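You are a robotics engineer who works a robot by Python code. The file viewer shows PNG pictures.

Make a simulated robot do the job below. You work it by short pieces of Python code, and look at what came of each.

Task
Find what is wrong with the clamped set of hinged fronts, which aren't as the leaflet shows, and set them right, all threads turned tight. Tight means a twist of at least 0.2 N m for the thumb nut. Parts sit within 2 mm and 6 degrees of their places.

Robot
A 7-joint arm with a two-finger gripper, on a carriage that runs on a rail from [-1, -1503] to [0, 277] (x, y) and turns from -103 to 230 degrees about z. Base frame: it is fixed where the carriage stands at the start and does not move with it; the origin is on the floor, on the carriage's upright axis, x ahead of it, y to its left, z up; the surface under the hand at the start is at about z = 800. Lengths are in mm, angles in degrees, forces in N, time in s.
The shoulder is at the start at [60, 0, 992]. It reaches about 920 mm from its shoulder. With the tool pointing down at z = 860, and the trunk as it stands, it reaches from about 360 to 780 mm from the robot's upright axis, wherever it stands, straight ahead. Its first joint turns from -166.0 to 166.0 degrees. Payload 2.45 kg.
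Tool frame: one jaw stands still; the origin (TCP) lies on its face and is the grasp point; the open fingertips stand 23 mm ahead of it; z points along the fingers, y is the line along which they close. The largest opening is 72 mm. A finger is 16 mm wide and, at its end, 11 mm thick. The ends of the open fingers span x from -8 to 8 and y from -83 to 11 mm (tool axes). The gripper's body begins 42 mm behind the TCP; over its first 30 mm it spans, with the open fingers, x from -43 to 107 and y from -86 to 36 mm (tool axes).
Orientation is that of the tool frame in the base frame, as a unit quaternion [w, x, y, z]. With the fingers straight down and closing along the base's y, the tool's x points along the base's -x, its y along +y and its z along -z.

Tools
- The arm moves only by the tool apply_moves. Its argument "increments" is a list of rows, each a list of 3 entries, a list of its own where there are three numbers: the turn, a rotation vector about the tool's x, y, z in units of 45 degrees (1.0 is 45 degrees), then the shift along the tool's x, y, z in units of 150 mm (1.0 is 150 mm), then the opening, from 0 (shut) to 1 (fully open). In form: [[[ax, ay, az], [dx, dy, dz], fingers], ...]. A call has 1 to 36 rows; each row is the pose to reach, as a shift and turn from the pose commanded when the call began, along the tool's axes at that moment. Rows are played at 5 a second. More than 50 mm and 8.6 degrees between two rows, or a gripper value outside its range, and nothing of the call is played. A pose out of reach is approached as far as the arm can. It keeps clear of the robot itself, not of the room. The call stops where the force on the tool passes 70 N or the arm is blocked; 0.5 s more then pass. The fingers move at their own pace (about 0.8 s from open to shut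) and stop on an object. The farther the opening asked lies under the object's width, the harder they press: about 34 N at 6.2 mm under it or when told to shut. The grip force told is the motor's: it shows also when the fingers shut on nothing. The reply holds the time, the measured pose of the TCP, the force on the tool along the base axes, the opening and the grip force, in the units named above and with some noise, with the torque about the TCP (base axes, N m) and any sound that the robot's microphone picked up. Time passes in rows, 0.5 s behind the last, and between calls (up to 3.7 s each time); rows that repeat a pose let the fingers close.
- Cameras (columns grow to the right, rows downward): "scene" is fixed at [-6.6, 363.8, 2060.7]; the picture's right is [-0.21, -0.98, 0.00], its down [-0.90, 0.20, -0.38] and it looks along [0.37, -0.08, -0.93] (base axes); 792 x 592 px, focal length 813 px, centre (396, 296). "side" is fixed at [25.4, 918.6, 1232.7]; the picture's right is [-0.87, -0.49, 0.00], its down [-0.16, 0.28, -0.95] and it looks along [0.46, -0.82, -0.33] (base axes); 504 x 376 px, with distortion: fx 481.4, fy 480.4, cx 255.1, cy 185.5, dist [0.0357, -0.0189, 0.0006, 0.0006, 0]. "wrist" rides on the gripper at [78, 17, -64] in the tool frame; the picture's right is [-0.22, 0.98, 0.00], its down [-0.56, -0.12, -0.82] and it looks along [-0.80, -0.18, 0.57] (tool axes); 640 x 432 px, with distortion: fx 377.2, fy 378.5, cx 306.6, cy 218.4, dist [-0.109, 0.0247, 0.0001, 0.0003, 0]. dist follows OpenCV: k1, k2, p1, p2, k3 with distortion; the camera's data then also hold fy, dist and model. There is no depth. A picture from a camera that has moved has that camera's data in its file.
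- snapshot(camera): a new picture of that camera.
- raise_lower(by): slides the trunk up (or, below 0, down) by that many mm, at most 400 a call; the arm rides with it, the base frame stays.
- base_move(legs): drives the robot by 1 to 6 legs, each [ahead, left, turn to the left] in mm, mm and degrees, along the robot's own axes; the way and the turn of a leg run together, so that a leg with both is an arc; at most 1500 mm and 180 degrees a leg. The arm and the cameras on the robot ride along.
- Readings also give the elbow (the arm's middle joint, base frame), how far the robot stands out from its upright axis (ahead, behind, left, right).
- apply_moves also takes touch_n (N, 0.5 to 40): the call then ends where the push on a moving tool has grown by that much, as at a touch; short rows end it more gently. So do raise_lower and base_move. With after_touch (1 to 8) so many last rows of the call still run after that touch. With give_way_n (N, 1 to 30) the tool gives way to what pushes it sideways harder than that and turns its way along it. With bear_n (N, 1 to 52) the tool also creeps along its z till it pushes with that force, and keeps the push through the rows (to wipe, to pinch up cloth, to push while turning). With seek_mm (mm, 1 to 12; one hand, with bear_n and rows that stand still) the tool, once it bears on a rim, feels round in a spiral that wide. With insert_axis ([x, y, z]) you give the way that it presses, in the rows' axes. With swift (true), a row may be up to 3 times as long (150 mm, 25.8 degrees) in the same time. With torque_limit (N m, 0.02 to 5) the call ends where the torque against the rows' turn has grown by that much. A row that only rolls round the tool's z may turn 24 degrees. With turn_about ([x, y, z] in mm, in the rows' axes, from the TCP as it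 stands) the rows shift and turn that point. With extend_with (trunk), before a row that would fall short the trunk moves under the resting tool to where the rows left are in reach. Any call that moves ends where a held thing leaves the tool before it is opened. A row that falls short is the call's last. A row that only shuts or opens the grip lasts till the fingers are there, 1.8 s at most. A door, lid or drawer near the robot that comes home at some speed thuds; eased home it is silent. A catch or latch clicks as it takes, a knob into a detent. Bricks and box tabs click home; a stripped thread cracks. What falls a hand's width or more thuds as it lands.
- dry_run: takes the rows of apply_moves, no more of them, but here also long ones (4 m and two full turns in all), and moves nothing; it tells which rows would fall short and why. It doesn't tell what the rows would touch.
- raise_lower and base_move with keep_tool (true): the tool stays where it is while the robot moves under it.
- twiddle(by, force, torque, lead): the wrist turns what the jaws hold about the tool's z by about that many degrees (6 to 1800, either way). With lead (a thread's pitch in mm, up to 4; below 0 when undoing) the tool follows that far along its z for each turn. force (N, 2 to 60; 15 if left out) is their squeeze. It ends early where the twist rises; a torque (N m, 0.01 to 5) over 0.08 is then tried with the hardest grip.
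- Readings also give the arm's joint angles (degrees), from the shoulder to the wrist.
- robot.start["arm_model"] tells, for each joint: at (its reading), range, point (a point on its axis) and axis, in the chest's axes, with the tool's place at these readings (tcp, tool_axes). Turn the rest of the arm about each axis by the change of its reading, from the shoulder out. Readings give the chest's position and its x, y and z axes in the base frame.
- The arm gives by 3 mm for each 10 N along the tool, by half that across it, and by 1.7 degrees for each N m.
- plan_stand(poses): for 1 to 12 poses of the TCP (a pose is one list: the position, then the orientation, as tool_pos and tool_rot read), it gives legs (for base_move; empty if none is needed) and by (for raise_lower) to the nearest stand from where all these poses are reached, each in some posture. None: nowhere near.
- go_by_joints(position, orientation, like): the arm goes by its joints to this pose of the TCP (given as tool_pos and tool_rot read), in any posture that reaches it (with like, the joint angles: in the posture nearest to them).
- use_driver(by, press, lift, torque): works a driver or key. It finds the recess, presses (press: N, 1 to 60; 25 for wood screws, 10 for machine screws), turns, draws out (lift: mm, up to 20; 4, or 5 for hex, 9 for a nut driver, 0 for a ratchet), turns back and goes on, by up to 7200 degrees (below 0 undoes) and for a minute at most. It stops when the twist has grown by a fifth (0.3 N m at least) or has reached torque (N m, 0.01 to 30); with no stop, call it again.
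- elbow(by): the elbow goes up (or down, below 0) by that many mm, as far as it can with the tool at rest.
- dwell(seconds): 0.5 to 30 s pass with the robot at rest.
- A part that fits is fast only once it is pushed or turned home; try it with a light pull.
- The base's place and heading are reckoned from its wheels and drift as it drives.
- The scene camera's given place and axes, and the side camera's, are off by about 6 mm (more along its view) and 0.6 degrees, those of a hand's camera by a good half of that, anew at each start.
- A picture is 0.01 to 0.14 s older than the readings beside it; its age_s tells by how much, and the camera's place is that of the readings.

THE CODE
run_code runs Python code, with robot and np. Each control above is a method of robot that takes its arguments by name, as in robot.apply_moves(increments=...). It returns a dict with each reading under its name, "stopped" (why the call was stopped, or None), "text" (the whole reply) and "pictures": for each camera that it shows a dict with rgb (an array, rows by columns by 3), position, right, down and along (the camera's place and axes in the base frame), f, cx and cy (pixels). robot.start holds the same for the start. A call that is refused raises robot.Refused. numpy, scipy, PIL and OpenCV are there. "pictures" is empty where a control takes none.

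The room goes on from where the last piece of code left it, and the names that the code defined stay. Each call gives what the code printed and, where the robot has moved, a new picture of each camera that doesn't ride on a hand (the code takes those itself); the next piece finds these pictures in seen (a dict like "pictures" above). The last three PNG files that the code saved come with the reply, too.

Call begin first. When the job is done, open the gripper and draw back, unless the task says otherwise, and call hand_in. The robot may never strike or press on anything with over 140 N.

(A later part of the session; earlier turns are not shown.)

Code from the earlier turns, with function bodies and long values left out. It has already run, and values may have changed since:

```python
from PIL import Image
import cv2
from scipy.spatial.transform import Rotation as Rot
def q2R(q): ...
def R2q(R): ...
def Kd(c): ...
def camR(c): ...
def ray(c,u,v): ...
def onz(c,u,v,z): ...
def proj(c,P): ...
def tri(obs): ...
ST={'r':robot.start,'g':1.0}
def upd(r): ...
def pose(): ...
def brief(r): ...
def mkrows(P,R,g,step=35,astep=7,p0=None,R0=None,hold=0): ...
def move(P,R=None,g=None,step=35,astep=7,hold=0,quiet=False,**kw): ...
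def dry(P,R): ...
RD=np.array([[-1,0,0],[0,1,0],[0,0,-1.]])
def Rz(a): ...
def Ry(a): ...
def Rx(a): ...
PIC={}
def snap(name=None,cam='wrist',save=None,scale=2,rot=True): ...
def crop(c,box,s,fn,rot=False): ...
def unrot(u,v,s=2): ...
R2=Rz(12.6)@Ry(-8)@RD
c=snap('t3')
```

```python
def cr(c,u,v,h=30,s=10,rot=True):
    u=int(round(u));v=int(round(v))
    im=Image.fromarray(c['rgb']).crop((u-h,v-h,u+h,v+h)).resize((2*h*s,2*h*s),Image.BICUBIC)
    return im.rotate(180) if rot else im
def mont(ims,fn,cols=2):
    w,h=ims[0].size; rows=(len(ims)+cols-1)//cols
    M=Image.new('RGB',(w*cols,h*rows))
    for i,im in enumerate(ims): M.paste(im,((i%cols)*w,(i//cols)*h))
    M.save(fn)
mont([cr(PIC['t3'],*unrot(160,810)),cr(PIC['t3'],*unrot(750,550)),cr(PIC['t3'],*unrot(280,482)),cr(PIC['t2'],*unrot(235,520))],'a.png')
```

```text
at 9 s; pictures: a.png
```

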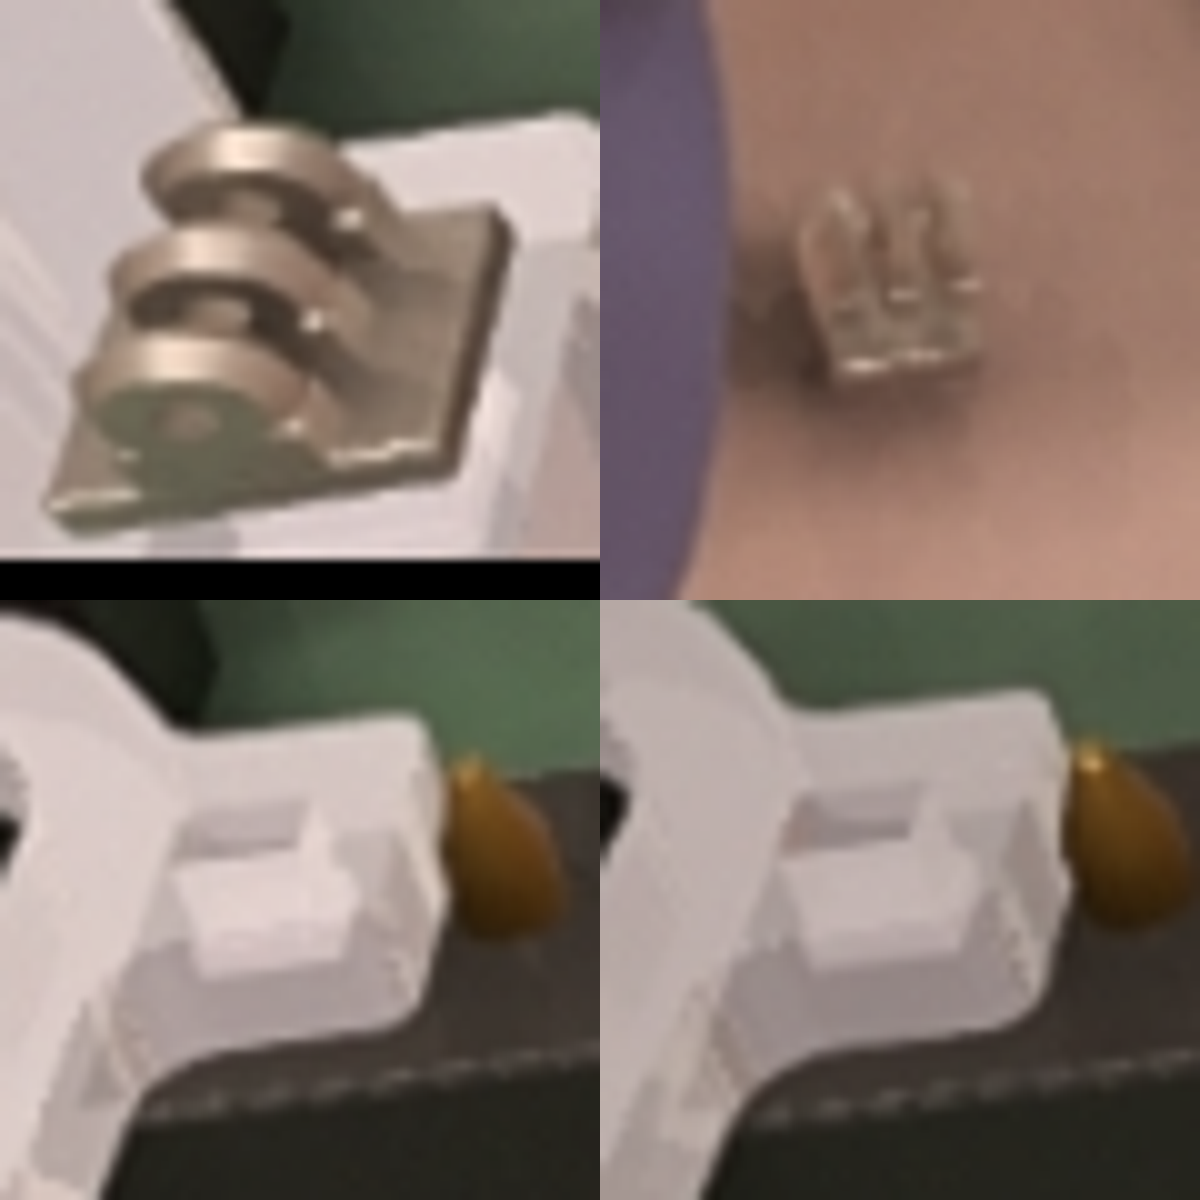

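```python
r=move([490,250,930],RD)
r=move([420,383,930],Rz(12.6)@RD,g=1.0,hold=3)
c=snap('j1'); crop(c,(0,0,640,432),2,'a.png',True)
r=move([530,383,930],Rz(12.6)@RD,hold=2)
c=snap('j2'); crop(c,(0,0,640,432),2,'b.png',True)
r=move([370,383,930],Rz(12.6)@RD,hold=2)
c=snap('j3'); crop(c,(0,0,640,432),2,'c.png',True)
print(r['text'])
```

```text
t 10.2 pos [488.8, 248.4, 928.1] rot [0.001, 0.001, 1.0, 0.0] F [0.7, 0.4, -0.4] T [-0.03, -0.01, 0.0] gap 0.0 gf 27.0 stop None
t 11.8 pos [419.2, 385.1, 932.4] rot [-0.003, -0.111, 0.994, 0.003] F [0.1, 0.4, 0.2] T [0.01, 0.01, -0.03] gap 71.8 gf 0.2 stop None
t 13.2 pos [531.2, 382.5, 930.2] rot [0.0, -0.11, 0.994, 0.001] F [0.1, 0.2, 0.3] T [-0.01, 0.06, -0.04] gap 71.8 gf 0.0 stop None
t 14.8 pos [370.6, 381.0, 928.9] rot [0.001, -0.11, 0.994, 0.001] F [-0.4, -0.1, -0.9] T [0.01, 0.0, 0.04] gap 71.8 gf 0.1 stop None
time_s: 14.8
tool_pos: [370.6, 381.0, 928.9]
tool_rot: [0.001, -0.11, 0.994, 0.001]
contact_force: [-0.4, -0.1, -0.9]
mean force: [-0.49, 0.01, -0.22]
wrist_torque: [0.01, 0.0, 0.04]
finger_gap: 71.8
gripper_force: 0.1
joint angles: [-39.6, 31.5, 15.5, 106.1, -25.2, 51.0, 35.3]
elbow: [241.8, 164.4, 1318.2]
joints allow a turn about the tool's z of: [270.0, -230.0]
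trunk travel left (down, up): [-475.0, 115.0]
robot x, y, heading: [-2.2, 0.5, -0.2]
stands out: [434.0, 228.0, 487.0, 1713.0]
chest position: [-0.1, -0.5, 991.4]
chest axes: [[1.0, 0.0, 0.0001], [0.0, 1.0, 0.0], [-0.0001, 0.0, 1.0]]
at 15 s; pictures: scene, side, a.png, b.png, c.png
```

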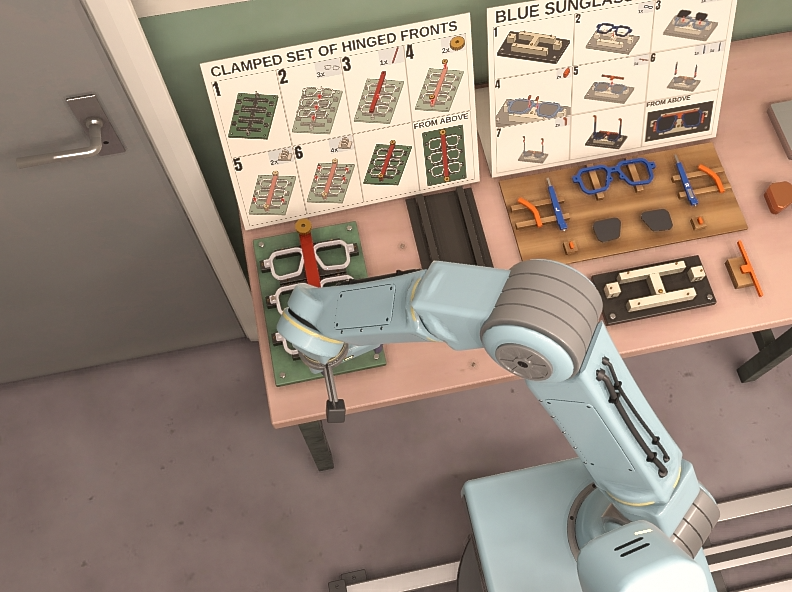

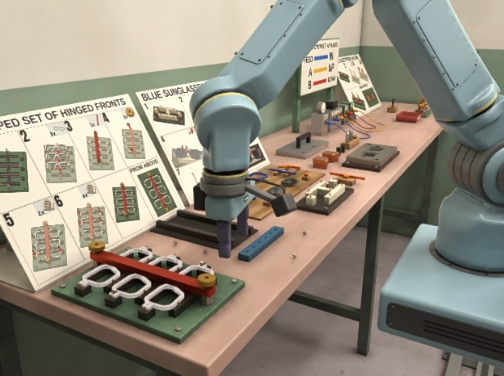

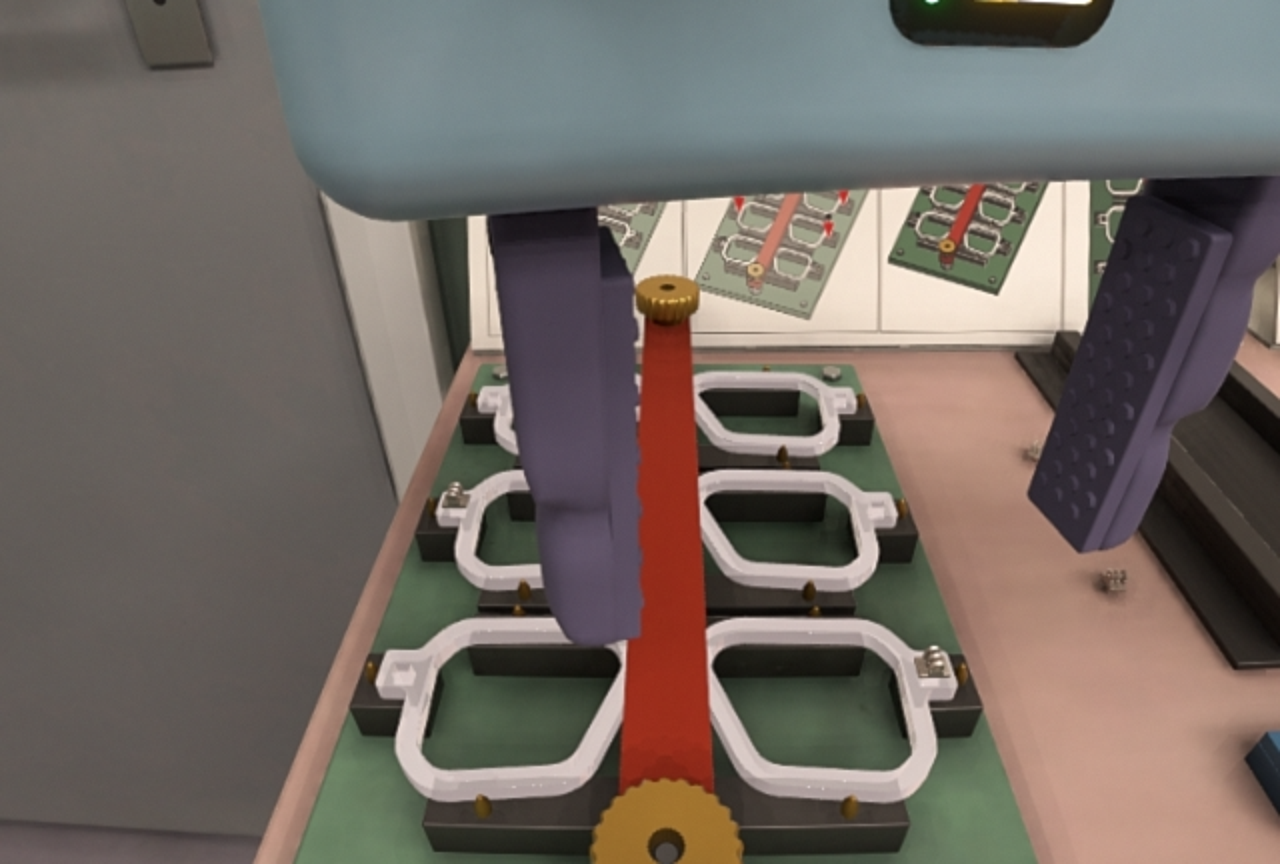

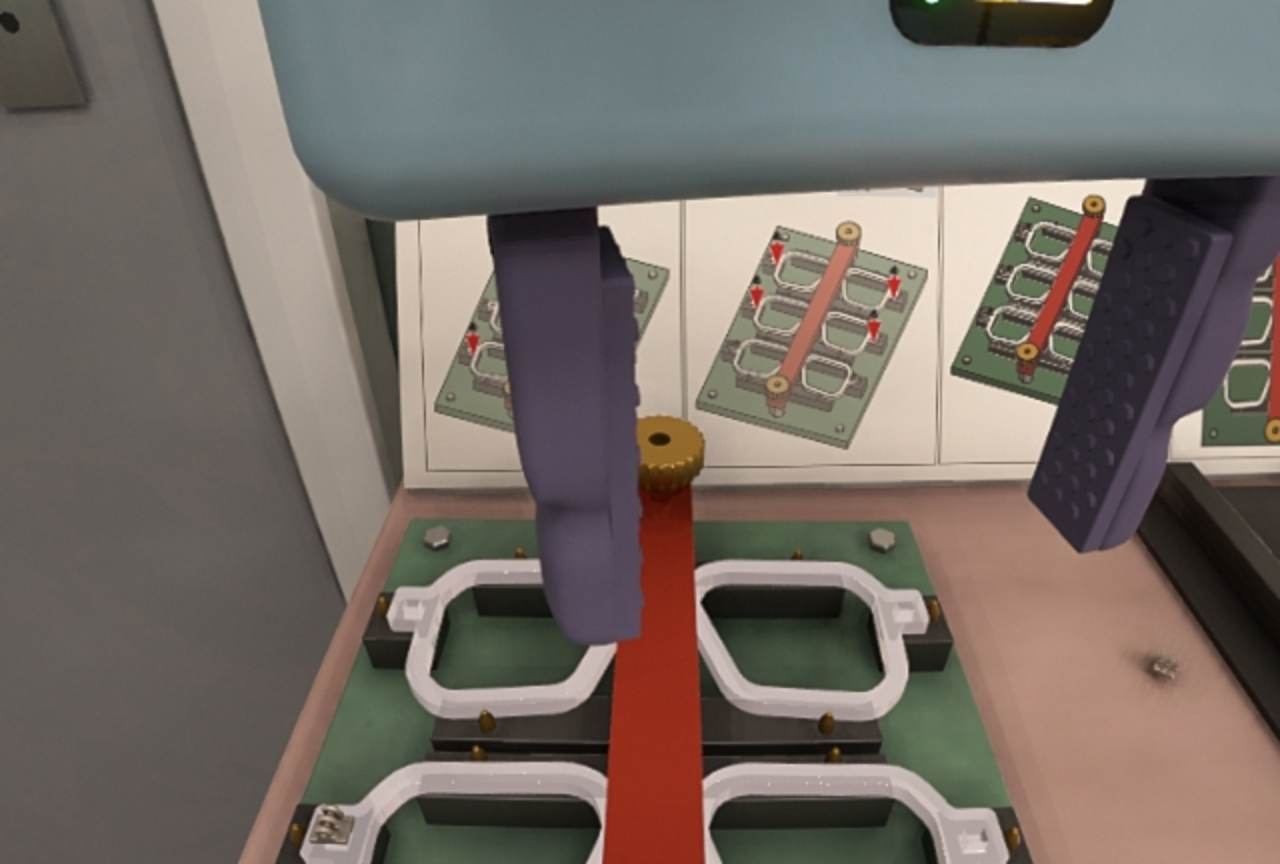

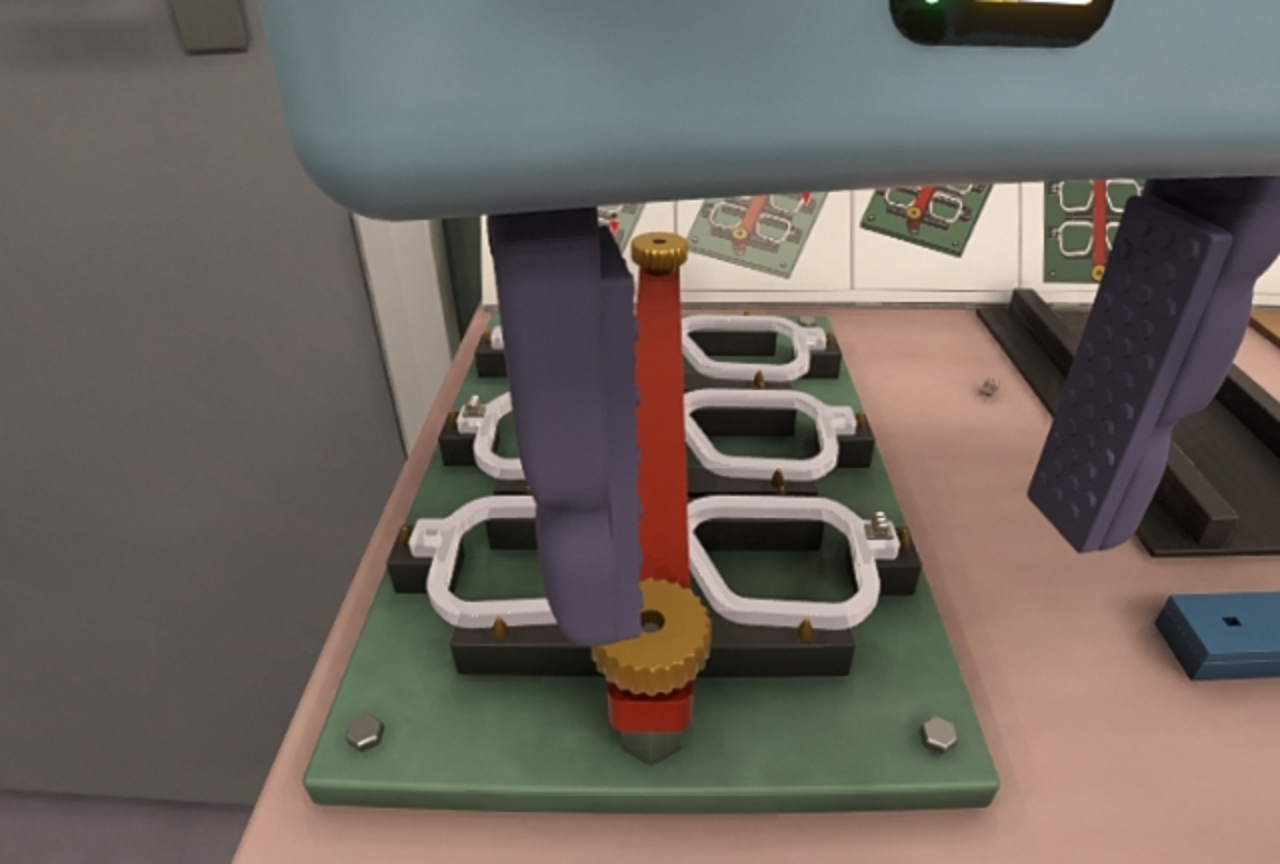

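```python
import datetime
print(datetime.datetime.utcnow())
for i in range(8):
    r=upd(robot.dwell(seconds=0.5)); brief(r)
print(r['text'])
r=robot.snapshot(camera='wrist'); print(r.keys()); print({k:v for k,v in r['pictures']['wrist'].items() if k!='rgb'})
r=robot.snapshot(camera='wrist'); print({k:v for k,v in r['pictures']['wrist'].items() if k!='rgb'})
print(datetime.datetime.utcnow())
```

```text
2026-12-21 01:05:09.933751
t 15.3 pos [371.0, 381.0, 928.8] rot [0.0, -0.11, 0.994, 0.001] F [0.2, 0.2, 0.6] T [-0.01, -0.03, -0.02] gap 71.8 gf 0.1 stop None
t 15.8 pos [371.0, 381.0, 928.7] rot [0.0, -0.11, 0.994, 0.001] F [0.1, 0.2, 0.3] T [0.0, 0.0, 0.02] gap 71.8 gf 0.0 stop None
t 16.3 pos [371.0, 381.0, 928.8] rot [0.0, -0.11, 0.994, 0.001] F [0.3, 0.4, 0.3] T [0.0, 0.04, -0.02] gap 71.8 gf 0.1 stop None
t 16.9 pos [371.0, 381.0, 928.8] rot [0.0, -0.11, 0.994, 0.001] F [0.0, 0.5, 1.5] T [-0.02, 0.01, -0.03] gap 71.8 gf 0.1 stop None
t 17.4 pos [371.0, 381.0, 928.8] rot [0.0, -0.11, 0.994, 0.001] F [1.5, -0.1, -0.4] T [-0.02, 0.03, 0.0] gap 71.8 gf 0.0 stop None
t 17.9 pos [371.0, 381.0, 928.8] rot [0.0, -0.11, 0.994, 0.001] F [0.0, 0.3, -0.4] T [0.02, 0.01, -0.01] gap 71.8 gf 0.0 stop None
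t 18.4 pos [371.0, 381.0, 928.8] rot [0.0, -0.11, 0.994, 0.001] F [0.1, -0.1, -0.7] T [-0.01, 0.0, 0.0] gap 71.8 gf 0.0 stop None
t 18.9 pos [371.0, 381.0, 928.8] rot [0.0, -0.11, 0.994, 0.001] F [-0.9, -0.5, -0.3] T [-0.03, 0.0, 0.06] gap 71.8 gf 0.1 stop None
time_s: 18.9
tool_pos: [371.0, 381.0, 928.8]
tool_rot: [0.0, -0.11, 0.994, 0.001]
contact_force: [-0.9, -0.5, -0.3]
mean force: [0.28, 0.32, 0.06]
wrist_torque: [-0.03, 0.0, 0.06]
finger_gap: 71.8
gripper_force: 0.1
joint angles: [-39.6, 31.6, 15.5, 106.0, -25.2, 51.1, 35.2]
elbow: [243.1, 163.2, 1319.5]
trunk travel left (down, up): [-475.0, 115.0]
robot x, y, heading: [-2.2, 0.5, -0.2]
stands out: [434.0, 228.0, 487.0, 1713.0]
chest position: [-0.0, -0.5, 991.4]
chest axes: [[1.0, 0.0, 0.0], [0.0, 1.0, 0.0], [0.0, 0.0, 1.0]]
dict_keys(['stopped', 'text', 'taken', 'pictures'])
{'position': array([287.9, 380.3, 992.2]), 'right': array([-0.,  1.,  0.]), 'down': array([0.57, 0.  , 0.82]), 'along': array([ 0.82,  0.  , -0.57]), 'f': 377.2, 'cx': 306.6, 'cy': 218.4, 'fy': 378.5, 'dist': array([-0.11,  0.02,  0.  ,  0.  ,  0.  ]), 'model': 'radial', 'age_s': 0.119}
{'position': array([287.9, 380.3, 992.2]), 'right': array([-0.,  1.,  0.]), 'down': array([0.57, 0.  , 0.82]), 'along': array([ 0.82,  0.  , -0.57]), 'f': 377.2, 'cx': 306.6, 'cy': 218.4, 'fy': 378.5, 'dist': array([-0.11,  0.02,  0.  ,  0.  ,  0.  ]), 'model': 'radial', 'age_s': 0.119}
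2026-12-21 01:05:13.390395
at 19 s; pictures: scene, side
```

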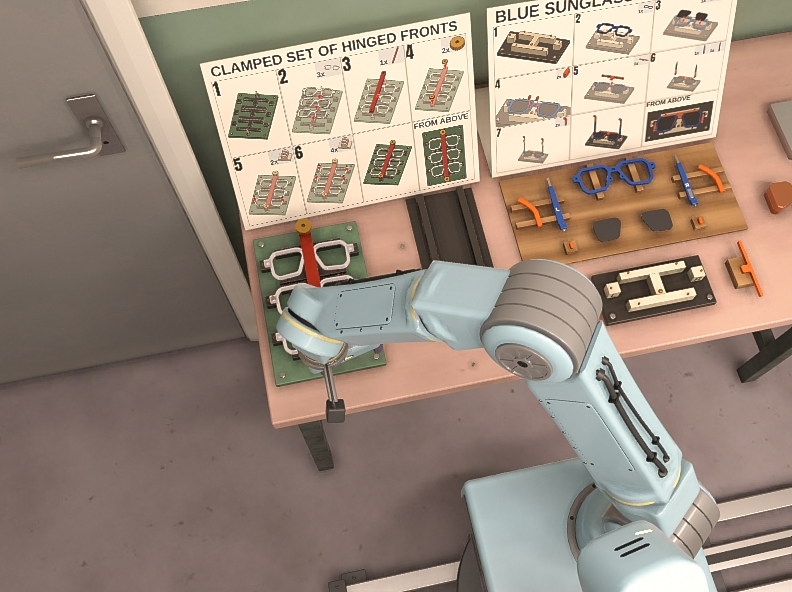

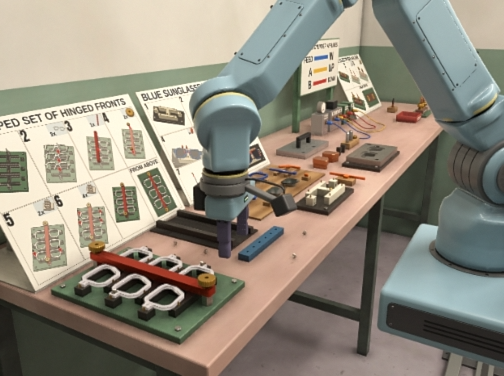

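```python
def goto(P,R=None,g=None,tol=0.3,n=3,quiet=True,**kw):
    P=np.array(P,float)
    if R is None: R=pose()[1]
    r=move(P,R,g,hold=3,quiet=True,**kw)
    for i in range(n):
        if r['stopped']: break
        p,Rm=pose(); e=np.linalg.norm(p-P); a=np.degrees(Rot.from_matrix(Rm.T@R).magnitude())
        if e<tol and a<0.25: break
        r=move(P,R,g,hold=2,quiet=True)
    if not quiet or r['stopped']: brief(r)
    return r
T=np.array([420,140,815.])
move([400,250,930],RD,quiet=True)
CAL=[]
for yaw,z,back,tilt in [(0,890,5,0),(0,930,20,0),(-40,890,5,0),(-80,890,5,0),(-80,930,20,12),(40,890,5,0),(80,890,5,0),(80,930,20,12),(130,900,5,0),(170,890,5,0),(170,930,20,12)]:
    R=Rz(yaw)@Ry(tilt)@RD
    P=T+Rz(yaw)@np.array([-back,30,0]); P[2]=z
    r=move(P,R,hold=4,quiet=True); r=upd(robot.dwell(seconds=0.6))
    brief(r); CAL.append(snap())
mont([Image.fromarray(c['rgb']).resize((426,288)) for c in CAL],'a.png',3)
print(r['text'])
```

```text
t 22.1 pos [414.4, 169.2, 891.5] rot [0.0, 0.004, 1.0, 0.0] F [0.1, 0.1, 0.8] T [0.02, 0.0, 0.0] gap 71.8 gf 0.1 stop None
t 24.0 pos [399.9, 171.9, 929.1] rot [-0.002, -0.001, 1.0, -0.001] F [1.0, -0.4, -0.4] T [0.01, -0.03, 0.01] gap 71.8 gf 0.0 stop None
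t 26.7 pos [435.3, 166.0, 890.0] rot [0.002, 0.342, 0.94, -0.003] F [-0.8, 0.0, 0.1] T [0.0, 0.0, 0.01] gap 71.8 gf 0.2 stop None
t 29.4 pos [450.8, 149.6, 890.9] rot [0.001, 0.641, 0.768, 0.002] F [-0.2, -0.5, 0.2] T [0.01, 0.03, -0.02] gap 71.8 gf 0.2 stop None
t 31.3 pos [445.5, 164.5, 929.7] rot [-0.079, 0.641, 0.761, 0.067] F [0.8, -0.3, -0.3] T [0.01, 0.01, -0.02] gap 71.8 gf 0.0 stop None
t 36.4 pos [396.6, 161.2, 890.6] rot [0.0, -0.341, 0.94, 0.005] F [0.2, -0.2, 0.1] T [0.01, 0.03, 0.01] gap 71.8 gf 0.1 stop None
t 39.1 pos [390.4, 139.7, 888.5] rot [0.0, -0.642, 0.767, -0.001] F [0.1, 0.0, -0.4] T [-0.01, -0.02, 0.01] gap 71.8 gf 0.0 stop None
t 41.0 pos [386.0, 126.1, 930.8] rot [-0.081, -0.641, 0.76, -0.069] F [-0.3, -0.2, -0.4] T [0.02, -0.01, -0.03] gap 71.8 gf 0.0 stop None
t 44.1 pos [401.2, 114.9, 900.7] rot [0.001, 0.906, -0.422, 0.001] F [0.4, 0.1, 0.3] T [-0.02, -0.02, 0.02] gap 71.8 gf 0.2 stop None
t 46.8 pos [419.2, 111.7, 889.5] rot [-0.002, 0.996, -0.086, -0.002] F [-0.6, -0.4, -0.1] T [-0.01, 0.0, -0.01] gap 71.8 gf 0.0 stop None
t 48.7 pos [434.8, 106.2, 929.6] rot [0.008, 0.99, -0.09, 0.106] F [0.1, 0.1, 1.0] T [0.02, 0.0, -0.04] gap 71.8 gf 0.1 stop None
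time_s: 48.7
tool_pos: [434.8, 106.2, 929.6]
tool_rot: [0.008, 0.99, -0.09, 0.106]
contact_force: [0.1, 0.1, 1.0]
mean force: [0.14, -0.22, -0.26]
wrist_torque: [0.02, 0.0, -0.04]
finger_gap: 71.8
gripper_force: 0.1
joint angles: [19.3, 23.0, 45.7, 132.2, -59.4, 34.9, -112.0]
elbow: [242.6, -34.3, 1354.1]
trunk travel left (down, up): [-475.0, 115.0]
robot x, y, heading: [-2.2, 0.5, -0.2]
stands out: [521.0, 228.0, 487.0, 1713.0]
chest position: [0.5, 0.3, 991.4]
chest axes: [[1.0, 0.0, 0.0], [0.0, 1.0, 0.0], [0.0, 0.0, 1.0]]
at 49 s; pictures: scene, side, a.png
```

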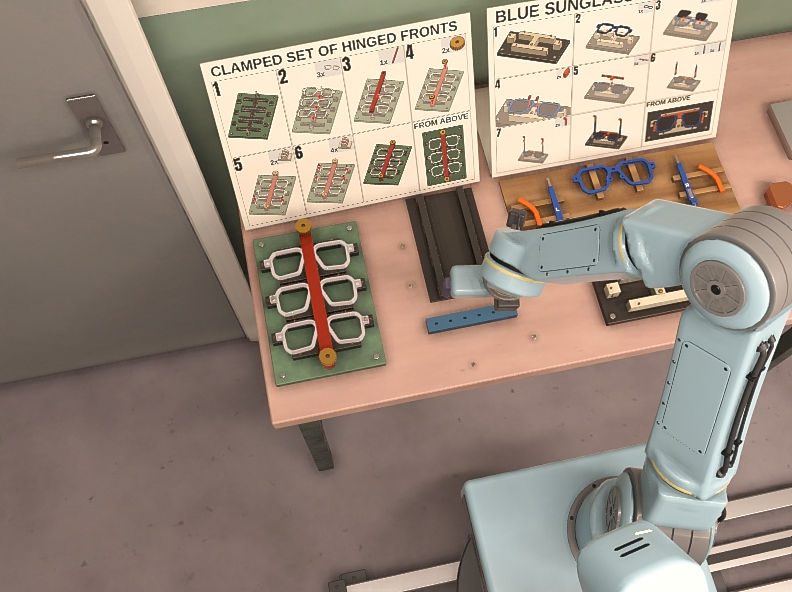

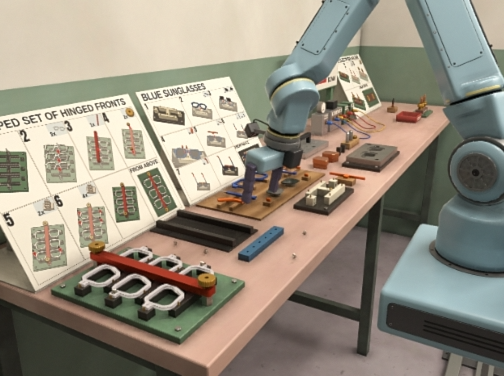

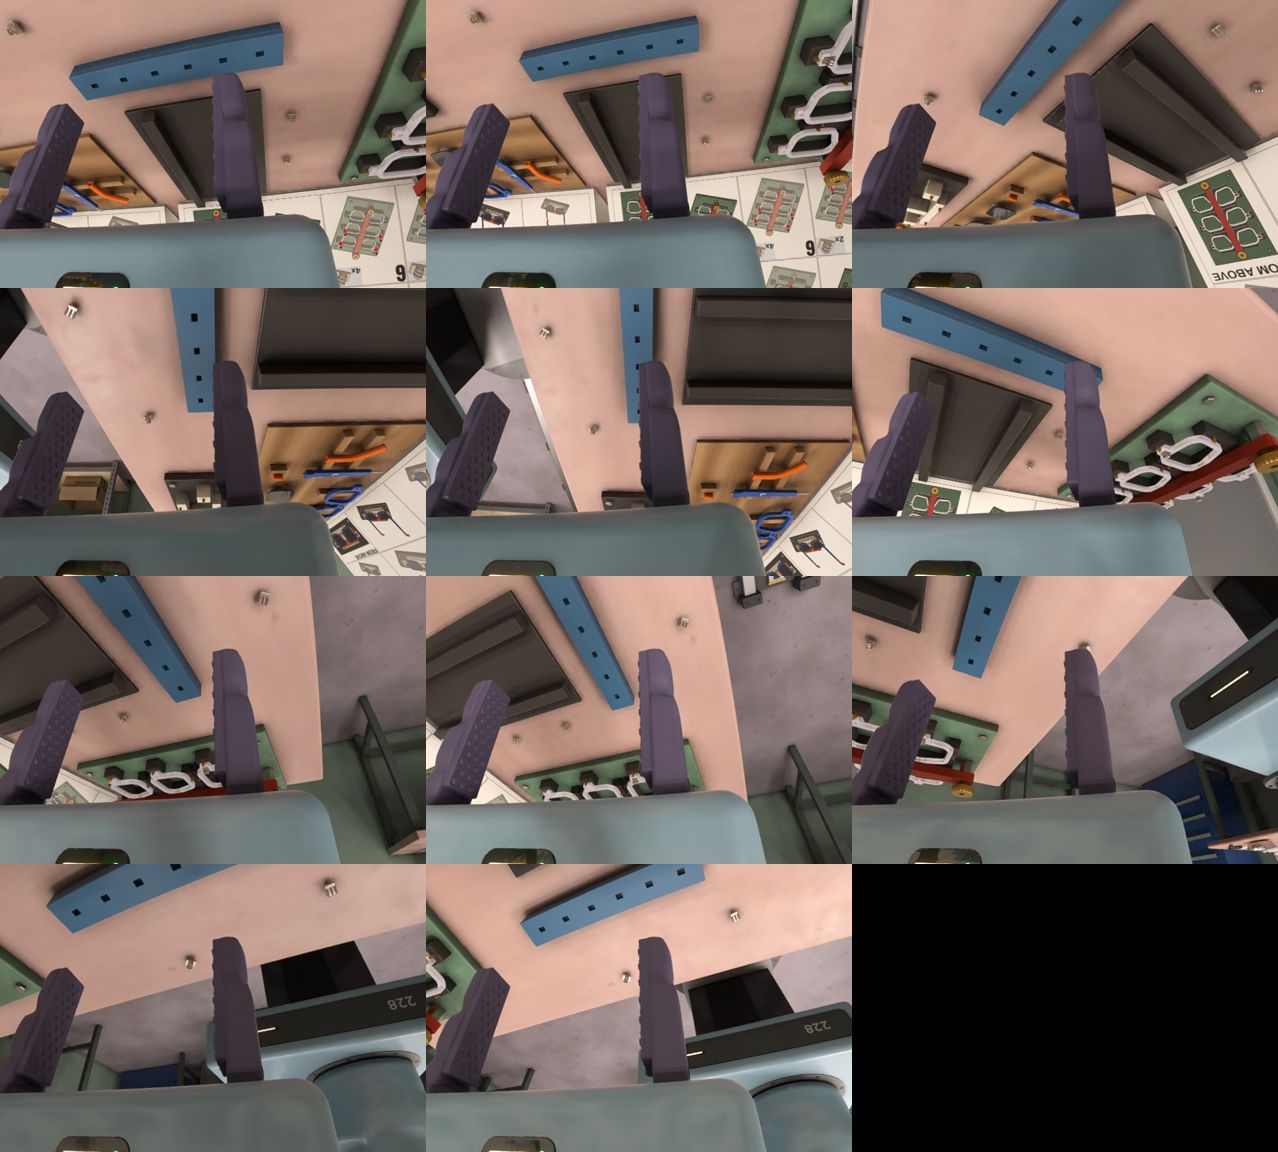

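```python
from scipy import ndimage as ndi
from scipy.optimize import least_squares
def holes(c):
    im=c['rgb'].astype(float); R_,G_,B_=im[...,0],im[...,1],im[...,2]
    blue=(B_>R_*1.45)&(B_>60)&(G_>R_*1.15)
    blue[300:]=False
    l,n=ndi.label(blue); s=ndi.sum(blue,l,range(1,n+1)); m=l==(np.argmax(s)+1)
    f=ndi.binary_fill_holes(m); h=f&~m
    l,n=ndi.label(h); out=[]
    for i in range(1,n+1):
        k=l==i
        if k.sum()<8: continue
        k2=ndi.binary_dilation(k,iterations=2); ring=ndi.binary_dilation(k2,iterations=2)&~k2
        bg=np.median(B_[ring]); lo=np.percentile(B_[k],40)
        w=np.clip((bg-B_)/(bg-lo),0,1); w=np.clip((w-0.15)/0.55,0,1)*k2
        yy,xx=np.indices(w.shape); out.append(((w*xx).sum()/w.sum(),(w*yy).sum()/w.sum(),w.sum()))
    return out
H=[]
for i,c in enumerate(CAL):
    hs=holes(c); H.append(hs)
    print(i,[tuple(np.round(onz(c,u,v,812)[:2],1)) for u,v,_ in hs])
crop(CAL[0],(90,20,440,160),4,'a.png')
```

```text
0 [(np.float64(424.4), np.float64(190.8)), (np.float64(424.3), np.float64(164.8)), (np.float64(439.7), np.float64(202.5)), (np.float64(439.6), np.float64(177.8)), (np.float64(439.6), np.float64(153.2)), (np.float64(439.5), np.float64(128.6)), (np.float64(439.4), np.float64(104.2)), (np.float64(439.4), np.float64(79.7))]
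1 [(np.float64(423.5), np.float64(199.0)), (np.float64(438.3), np.float64(203.1)), (np.float64(438.3), np.float64(178.6)), (np.float64(438.2), np.float64(154.2)), (np.float64(438.2), np.float64(129.9)), (np.float64(438.2), np.float64(105.6)), (np.float64(438.2), np.float64(81.4))]
2 [(np.float64(442.6), np.float64(177.0)), (np.float64(442.6), np.float64(152.6)), (np.float64(442.5), np.float64(128.2)), (np.float64(442.5), np.float64(103.8)), (np.float64(442.5), np.float64(79.4))]
3 [(np.float64(443.6), np.float64(149.8)), (np.float64(443.6), np.float64(125.2)), (np.float64(443.7), np.float64(100.6)), (np.float64(443.7), np.float64(76.0))]
4 [(np.float64(445.9), np.float64(173.3)), (np.float64(445.9), np.float64(148.9))]
5 [(np.float64(421.1), np.float64(68.4)), (np.float64(436.2), np.float64(79.0)), (np.float64(436.3), np.float64(103.5)), (np.float64(436.4), np.float64(128.0)), (np.float64(436.6), np.float64(152.5)), (np.float64(436.6), np.float64(177.2))]
code12:16: RuntimeWarning: divide by zero encountered in divide
  w=np.clip((bg-B_)/(bg-lo),0,1); w=np.clip((w-0.15)/0.55,0,1)*k2
code12:16: RuntimeWarning: invalid value encountered in divide
  w=np.clip((bg-B_)/(bg-lo),0,1); w=np.clip((w-0.15)/0.55,0,1)*k2
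6 [(np.float64(421.2), np.float64(126.0)), (np.float64(435.2), np.float64(123.9)), (np.float64(421.5), np.float64(136.8)), (np.float64(nan), np.float64(nan)), (np.float64(420.4), np.float64(148.2)), (np.float64(421.3), np.float64(150.9)), (np.float64(435.2), np.float64(148.4)), (np.float64(421.2), np.float64(154.8)), (np.float64(435.2), np.float64(173.0)), (np.float64(435.2), np.float64(197.7))]
7 [(np.float64(435.0), np.float64(101.6)), (np.float64(435.0), np.float64(126.0)), (np.float64(435.0), np.float64(150.3)), (np.float64(435.1), np.float64(174.7)), (np.float64(435.0), np.float64(199.3))]
8 [(np.float64(436.3), np.float64(145.6)), (np.float64(436.3), np.float64(170.0)), (np.float64(436.3), np.float64(194.2))]
9 [(np.float64(439.7), np.float64(144.3)), (np.float64(431.3), np.float64(141.3)), (np.float64(439.7), np.float64(168.7)), (np.float64(439.7), np.float64(193.1))]
10 [(np.float64(438.2), np.float64(70.9)), (np.float64(438.3), np.float64(68.3)), (np.float64(431.5), np.float64(68.6)), (np.float64(438.3), np.float64(95.3)), (np.float64(429.5), np.float64(74.6)), (np.float64(438.4), np.float64(119.6)), (np.float64(430.6), np.float64(97.7)), (np.float64(438.4), np.float64(144.0)), (np.float64(438.5), np.float64(168.2)), (np.float64(438.5), np.float64(192.5))]
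at 49 s; pictures: a.png
```

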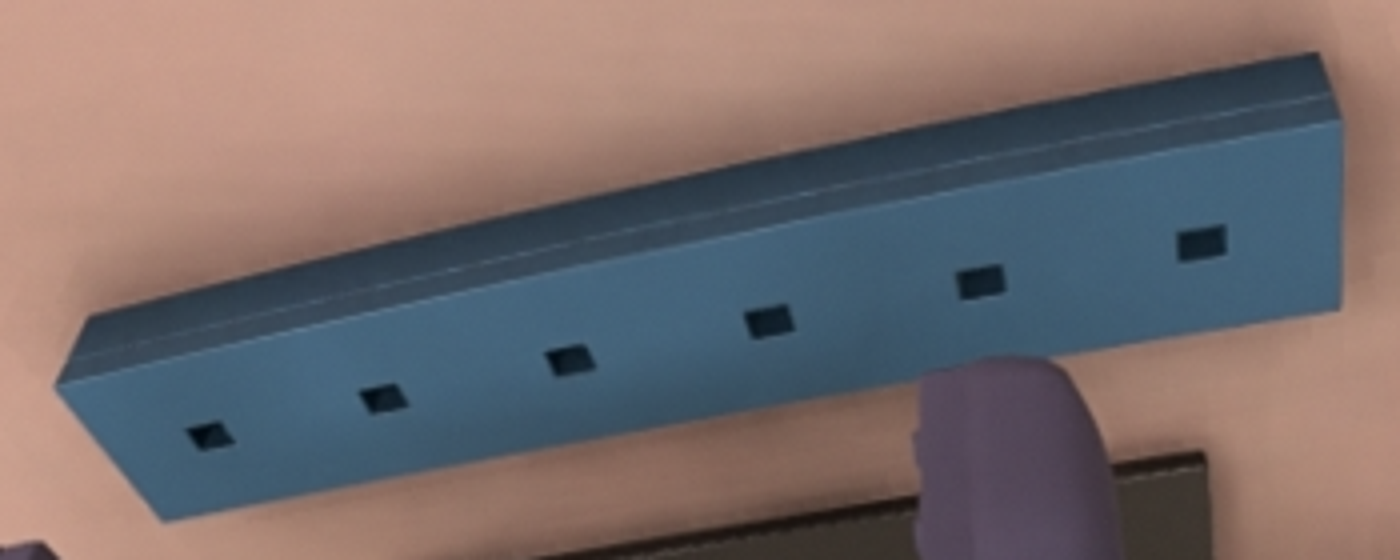

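```python
OBS=[]
for i,(c,hs) in enumerate(zip(CAL,H)):
    for u,v,a in hs:
        if not np.isfinite(u): continue
        p=onz(c,u,v,812)
        if p[0]<434 or a<20: continue
        k=int(round((p[1]-75.5)/24.4))
        if abs(p[1]-75.5-24.4*k)>7: continue
        OBS.append((i,k,u,v,a))
print(len(OBS),[(o[0],o[1],int(o[4])) for o in OBS])
def corr(c,x):
    R=camR(c); d=dict(c)
    d['position']=np.array(c['position'])+R@x[:3]
    R2=R@Rot.from_rotvec(np.radians(x[3:6])).as_matrix()
    d['right'],d['down'],d['along']=R2.T
    return d
def res(x):
    P=x[6:].reshape(-1,3); cs=[corr(c,x) for c in CAL]
    return np.concatenate([proj(cs[i],P[k])[0]-[u,v] for i,k,u,v,a in OBS]+[x[:3]/4*0.3,x[3:6]/0.5*0.3])
x0=np.concatenate([np.zeros(6)]+[[439,75.5+24.4*k,812] for k in range(6)])
s=least_squares(res,x0,loss='soft_l1',f_scale=0.5)
print(s.x[:6]); print(s.x[6:].reshape(-1,3))
e=s.fun[:-6].reshape(-1,2); print(np.sqrt((e**2).mean()))
for i in range(len(CAL)): print(i,[tuple(np.round(ee,1).tolist()) for ee,o in zip(e,OBS) if o[0]==i])
cov=np.linalg.inv(s.jac.T@s.jac)*0.3**2; print(np.sqrt(np.diag(cov))[:9])
XC=s.x[:6].copy()
```

```text
49 [(0, 5, 95), (0, 4, 89), (0, 3, 82), (0, 2, 75), (0, 1, 67), (0, 0, 59), (1, 5, 65), (1, 4, 64), (1, 3, 59), (1, 2, 58), (1, 1, 52), (1, 0, 47), (2, 4, 134), (2, 3, 102), (2, 2, 74), (2, 1, 56), (2, 0, 42), (3, 3, 122), (3, 2, 84), (3, 1, 63), (3, 0, 44), (4, 4, 89), (4, 3, 69), (5, 0, 107), (5, 1, 99), (5, 2, 87), (5, 3, 76), (5, 4, 66), (6, 2, 115), (6, 3, 84), (6, 4, 63), (6, 5, 46), (7, 1, 79), (7, 2, 65), (7, 3, 54), (7, 4, 44), (7, 5, 34), (8, 3, 96), (8, 4, 70), (8, 5, 53), (9, 3, 138), (9, 4, 112), (9, 5, 91), (10, 0, 103), (10, 1, 94), (10, 2, 84), (10, 3, 73), (10, 4, 64), (10, 5, 57)]
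[-3.06 -5.24  6.14 -0.37 -0.37 -0.54]
[[439.5   76.57 807.88]
 [439.49 100.68 807.85]
 [439.59 124.62 807.54]
 [439.52 148.75 807.5 ]
 [439.48 172.92 807.46]
 [439.31 197.1  807.44]]
0.6949428568420832
0 [(0.3, -0.1), (0.2, 0.1), (0.3, -0.3), (0.4, -0.4), (0.6, -0.4), (0.7, -0.7)]
1 [(-0.0, 1.6), (-0.1, 1.6), (-0.2, 1.4), (-0.2, 1.3), (0.0, 1.1), (-0.0, 0.8)]
2 [(-0.2, -0.1), (-0.4, 0.1), (-0.3, 0.1), (-0.4, -0.1), (-0.3, -0.3)]
3 [(1.1, -0.3), (1.2, -0.4), (0.6, -0.5), (0.6, -0.6)]
4 [(-2.1, -0.3), (-2.1, -0.1)]
5 [(-0.9, 0.4), (-1.1, 0.3), (-1.3, -0.1), (-1.3, -0.3), (-1.3, -0.3)]
6 [(0.7, 1.8), (0.7, 1.3), (0.6, 0.9), (0.7, 0.5)]
7 [(0.2, -0.3), (0.0, -0.5), (0.1, -0.4), (0.2, -0.4), (0.2, -0.5)]
8 [(-0.8, -0.8), (-0.7, -0.7), (-0.2, -0.6)]
9 [(-0.1, 0.3), (-0.1, 0.0), (0.2, -0.1)]
10 [(0.4, 0.9), (0.1, 0.7), (0.1, 0.2), (0.1, 0.1), (-0.1, 0.0), (0.0, 0.1)]
[0.5  0.85 0.92 0.13 0.13 0.16 0.24 0.53 0.9 ]
at 49 s; pictures: none, as the robot has not moved
```

```python
c0=robot.start['pictures']['wrist']
p0=np.array(robot.start['tool_pos']);R0=q2R(robot.start['tool_rot'])
# nominal camera in the tool frame, averaged over views
As=[];ts=[]
for c in CAL:
    p,R=c['tool']; As.append(R.T@camR(c)); ts.append(R.T@(c['position']-p))
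RCT=Rot.from_matrix(As).mean().as_matrix(); TCT=np.mean(ts,0); print(RCT.T,TCT,np.std(ts,0))
CT=dict(CAL[0]); CT['position']=TCT; CT['right'],CT['down'],CT['along']=RCT.T
pts=[(8,0,23),(-8,0,23),(8,-72,23),(-8,-72,23),(8,11,23)]
print(proj(CT,pts)); print(proj(corr(CT,XC),pts)); print(corr(CT,XC)['position'])
def ov(c,box,s,marks,fn=None):
    im=np.array(Image.fromarray(c['rgb']).crop(box).resize(((box[2]-box[0])*s,(box[3]-box[1])*s),Image.BICUBIC))
    for P,col in marks:
        for u,v in P:
            cv2.drawMarker(im,(int((u-box[0]+.5)*s),int((v-box[1]+.5)*s)),col,cv2.MARKER_CROSS,12,1)
    im=Image.fromarray(im)
    if fn: im.save(fn)
    return im
ov(CAL[0],(60,90,400,260),4,[(proj(CT,pts),(255,0,0)),(proj(corr(CT,XC),pts),(0,255,0))],'a.png')
```

```text
[[-0.22  0.98 -0.  ]
 [-0.56 -0.12 -0.82]
 [-0.8  -0.18  0.57]] [ 78.48  17.79 -63.49] [1.28 0.81 0.62]
[[299.47 117.98]
 [310.91 155.8 ]
 [ 91.34 158.12]
 [119.13 187.71]
 [336.79 111.51]]
[[313.43 128.42]
 [324.   167.16]
 [ 92.69 167.07]
 [121.78 197.12]
 [353.38 122.14]]
[ 77.17  14.37 -55.68]
at 49 s; pictures: a.png
```

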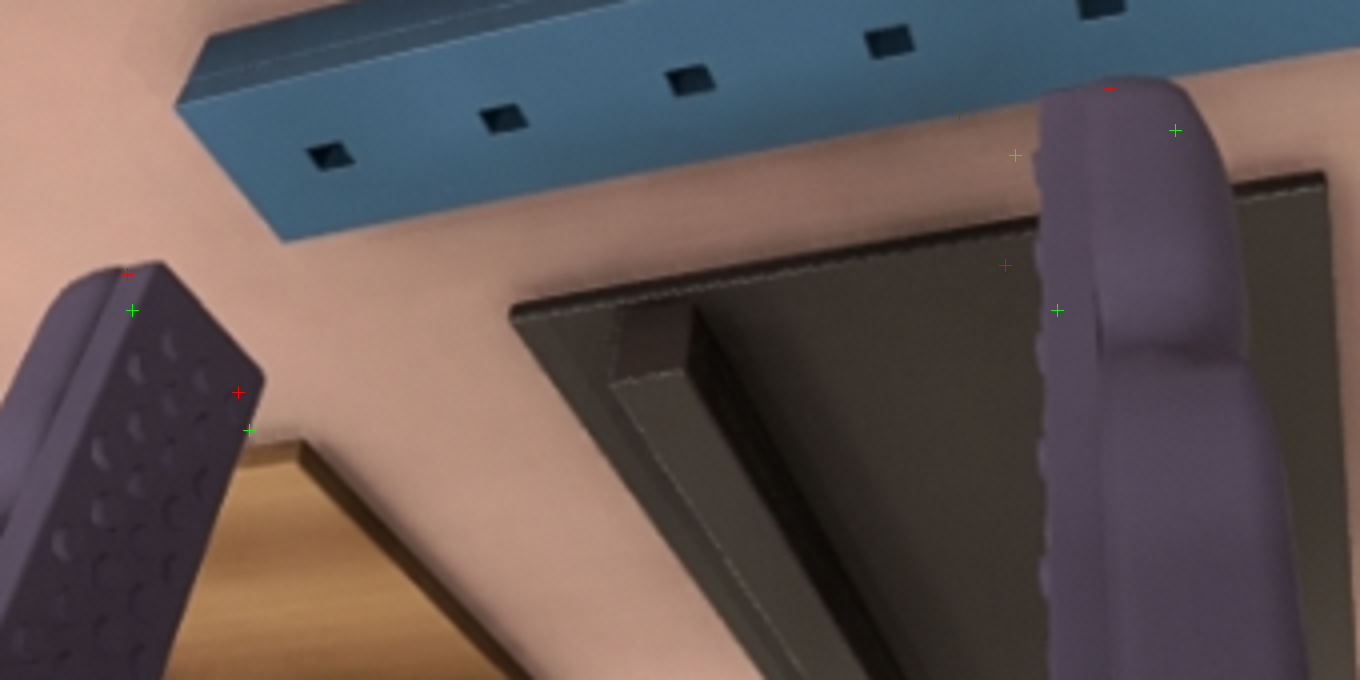

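```python
for c,A,t in zip(CAL,As,ts):
    p,R=c['tool']
    print(t,R@(t-np.array([78,17,-64])),np.degrees(Rot.from_matrix(RCT.T@A).as_rotvec()))
for k,c in PIC.items():
    p,R=c['tool']; t=R.T@(c['position']-p); print(k,t,R@(t-np.array([78,17,-64])))
```

```text
[ 79.46  19.16 -63.4 ] [-1.44  2.18 -0.6 ] [-0.1   0.03 -0.15]
[ 80.02  17.03 -62.81] [-2.02  0.03 -1.18] [-0.1   0.11 -0.05]
[ 77.82  17.95 -63.53] [ 0.75  0.61 -0.47] [ 0.1  -0.02  0.04]
[ 79.69  16.27 -63.65] [-1.02  1.53 -0.35] [-0.04  0.   -0.03]
[ 78.35  18.62 -63.61] [ 1.53  0.69 -0.31] [-0.02 -0.1  -0.09]
[ 79.68  18.35 -63.4 ] [-2.16 -0.03 -0.59] [ 0.03 -0.07 -0.02]
[ 79.86  18.24 -64.43] [-1.55 -1.61  0.43] [0.12 0.1  0.04]
[ 77.38  17.59 -63.58] [-0.5   0.61 -0.54] [0.09 0.02 0.03]
[ 76.24  17.11 -61.98] [-1.21  1.28 -2.02] [-0.08 -0.09  0.13]
[ 78.06  18.31 -63.81] [-0.16 -1.31 -0.2 ] [ 0.02 -0.08 -0.03]
[ 76.73  17.07 -64.18] [-1.28  0.16 -0.09] [-0.01  0.11  0.11]
leaf1 [ 77.1   17.15 -65.12] [0.31 0.2  1.4 ]
leaf2 [ 79.93  16.82 -64.75] [-1.94 -0.61  0.47]
leaf3 [ 78.48  17.83 -64.65] [-0.74  0.69  0.57]
t1 [ 80.54  18.01 -64.84] [-2.53  1.02  0.83]
t2 [ 78.53  17.01 -64.03] [-0.53  0.02  0.03]
t3 [ 79.2   15.81 -64.49] [-1.21 -1.18  0.49]
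j1 [ 78.46  18.09 -62.57] [-0.7   0.97 -1.42]
j2 [ 78.68  16.63 -62.48] [-0.58 -0.51 -1.52]
j3 [ 81.1   17.6  -63.55] [-3.16 -0.09 -0.46]
at 49 s; pictures: none, as the robot has not moved
```

```python
def fromtool(c,w=1.0):
    p,R=c['tool']; d=dict(c); Rt=camR(c)@RCT.T
    d['position']=(1-w)*np.array(c['position'])+w*(p+Rt@np.array([78,17,-64.]))
    return d
CAL0=list(CAL)
for w in [0,0.25,0.5,0.75,1]:
    CAL=[fromtool(c,w) for c in CAL0]
    s=least_squares(res,x0,loss='soft_l1',f_scale=0.5)
    e=s.fun[:-6].reshape(-1,2); print(w,np.sqrt((e**2).mean()),s.x[:6],s.x[6:9],s.x[-3:])
CAL=CAL0
```

```text
0 0.6949428568420832 [-3.06 -5.24  6.14 -0.37 -0.37 -0.54] [439.5   76.57 807.88] [439.31 197.1  807.44]
0.25 0.6502461136639998 [-2.   -4.12  5.25 -0.35 -0.69 -0.48] [439.45  76.48 809.44] [439.73 197.03 808.96]
0.5 0.7730160355905267 [-1.26 -3.35  4.22 -0.41 -0.88 -0.5 ] [439.62  76.35 810.82] [440.06 197.09 810.26]
0.75 1.0047404590608637 [-0.44 -2.01  3.03 -0.39 -1.07 -0.61] [439.96  76.24 812.71] [440.29 197.17 812.06]
1 1.2873562006918164 [ 0.75 -0.59  1.3  -0.36 -1.35 -0.64] [440.23  75.8  814.22] [440.74 197.48 813.49]
at 49 s; pictures: none, as the robot has not moved
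```

```python
move([420,170,930],Rz(90)@RD,quiet=True)
move([415,170,890],RD,quiet=True,hold=4)
def rel(d,rv=(0,0,0),g=None,n=1,hold=3,frame='base',**kw):
    # shift from the commanded pose; d in base axes (or tool)
    if g is None: g=ST['g']
    ST['g']=g
    R=pose()[1]; d=np.array(d,float); rv=np.array(rv,float)
    if frame=='base': d=R.T@d; rv=R.T@rv
    rows=[[list(map(float,rv*i/n/45)),list(map(float,d*i/n/150)),float(g)] for i in range(1,n+1)]
    rows+= [rows[-1]]*hold
    return upd(robot.apply_moves(increments=rows,**kw))
def holepos(c):
    cc=corr(c,XC); L=[onz(cc,u,v,807.6) for u,v,a in holes(c) if np.isfinite(u) and a>20]
    L=[p for p in L if p[0]>434]; return np.mean(L,0),len(L)
cum=np.zeros(3); base=None
for d in [(0,0,0),(0,0,0),(0.3,0,0),(0.3,0,0),(0.4,0,0),(1,0,0),(0,0.3,0),(0,0.3,0),(0,0.4,0),(0,1,0),(-2,-2,0),(0,0,-5),(0,0,5),(5,0,0),(-5,0,0),(0,0,20),(0,0,-20)]:
    r=rel(d); cum+=d; c=snap(); hp,n=holepos(c)
    cur=(np.array(r['tool_pos']),np.array(c['position']),hp)
    if base is None: base=cur
    print(cum,'tool err',cur[0]-base[0]-cum,'cam err',cur[1]-base[1]-cum,'hole',(hp-base[2])[:2],n,np.degrees(Rot.from_matrix(camR(c)@RCT.T@RD.T).as_rotvec()))
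```

```text
[0. 0. 0.] tool err [0. 0. 0.] cam err [0. 0. 0.] hole [0. 0.] 6 [ 0.21  0.03 -0.03]
[0. 0. 0.] tool err [0. 0. 0.] cam err [0. 0. 0.] hole [0.01 0.  ] 6 [ 0.21  0.03 -0.03]
[0.3 0.  0. ] tool err [-0.3  0.   0. ] cam err [-0.3  0.   0. ] hole [0. 0.] 6 [ 0.21  0.03 -0.03]
[0.6 0.  0. ] tool err [-0.5  0.8  1.7] cam err [ 0.8 -0.6 -1.6] hole [-0.86  0.22] 6 [ 0.24  0.04 -0.06]
[1. 0. 0.] tool err [-0.9  0.8  1.7] cam err [ 0.4 -0.6 -1.5] hole [-0.78  0.18] 6 [ 0.23  0.04 -0.05]
[2. 0. 0.] tool err [0.9 0.8 0.5] cam err [0.3 0.4 0.5] hole [0.73 0.8 ] 6 [ 0.27 -0.02 -0.06]
[2.  0.3 0. ] tool err [0.9 0.5 0.6] cam err [0.3 0.1 0.6] hole [0.81 0.75] 6 [ 0.27 -0.02 -0.05]
[2.  0.6 0. ] tool err [-0.5  1.4  1. ] cam err [-0.3 -0.   0.2] hole [ 0.09 -0.22] 6 [ 0.17 -0.1  -0.04]
[2. 1. 0.] tool err [-0.6  1.   1. ] cam err [-0.4 -0.4  0.2] hole [-0.01 -0.19] 6 [ 0.17 -0.1  -0.04]
[2. 2. 0.] tool err [-0.1  0.   1.2] cam err [ 0.3 -1.7 -1. ] hole [-0.69 -1.08] 6 [ 0.14 -0.01 -0.01]
[0. 0. 0.] tool err [0.1 1.5 1.2] cam err [0.3 0.9 0.3] hole [0.27 0.53] 6 [ 0.2   0.01 -0.02]
[ 0.  0. -5.] tool err [-0.2  1.9  1.1] cam err [0.6 1.8 0. ] hole [0.38 1.63] 6 [0.23 0.09 0.04]
[0. 0. 0.] tool err [1.1 2.1 0.8] cam err [ 0.   2.  -0.6] hole [-0.86  1.82] 6 [ 0.21  0.   -0.07]
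[5. 0. 0.] tool err [-0.3  0.7  2.3] cam err [-0.2  1.5 -0.3] hole [-0.42  0.98] 6 [ 0.18  0.02 -0.07]
[0. 0. 0.] tool err [1.6 1.4 1. ] cam err [ 1.   1.  -0.3] hole [0.35 0.55] 6 [ 0.18  0.02 -0.03]
[ 0.  0. 20.] tool err [-0.7  2.   0.6] cam err [0.1 1.4 0.8] hole [0.6  0.16] 6 [ 0.11  0.06 -0.03]
[0. 0. 0.] tool err [0.4 1.1 1.4] cam err [ 0.1  1.4 -0.8] hole [-0.98  0.93] 6 [ 0.2   0.06 -0.02]
at 70 s; pictures: scene, side
```

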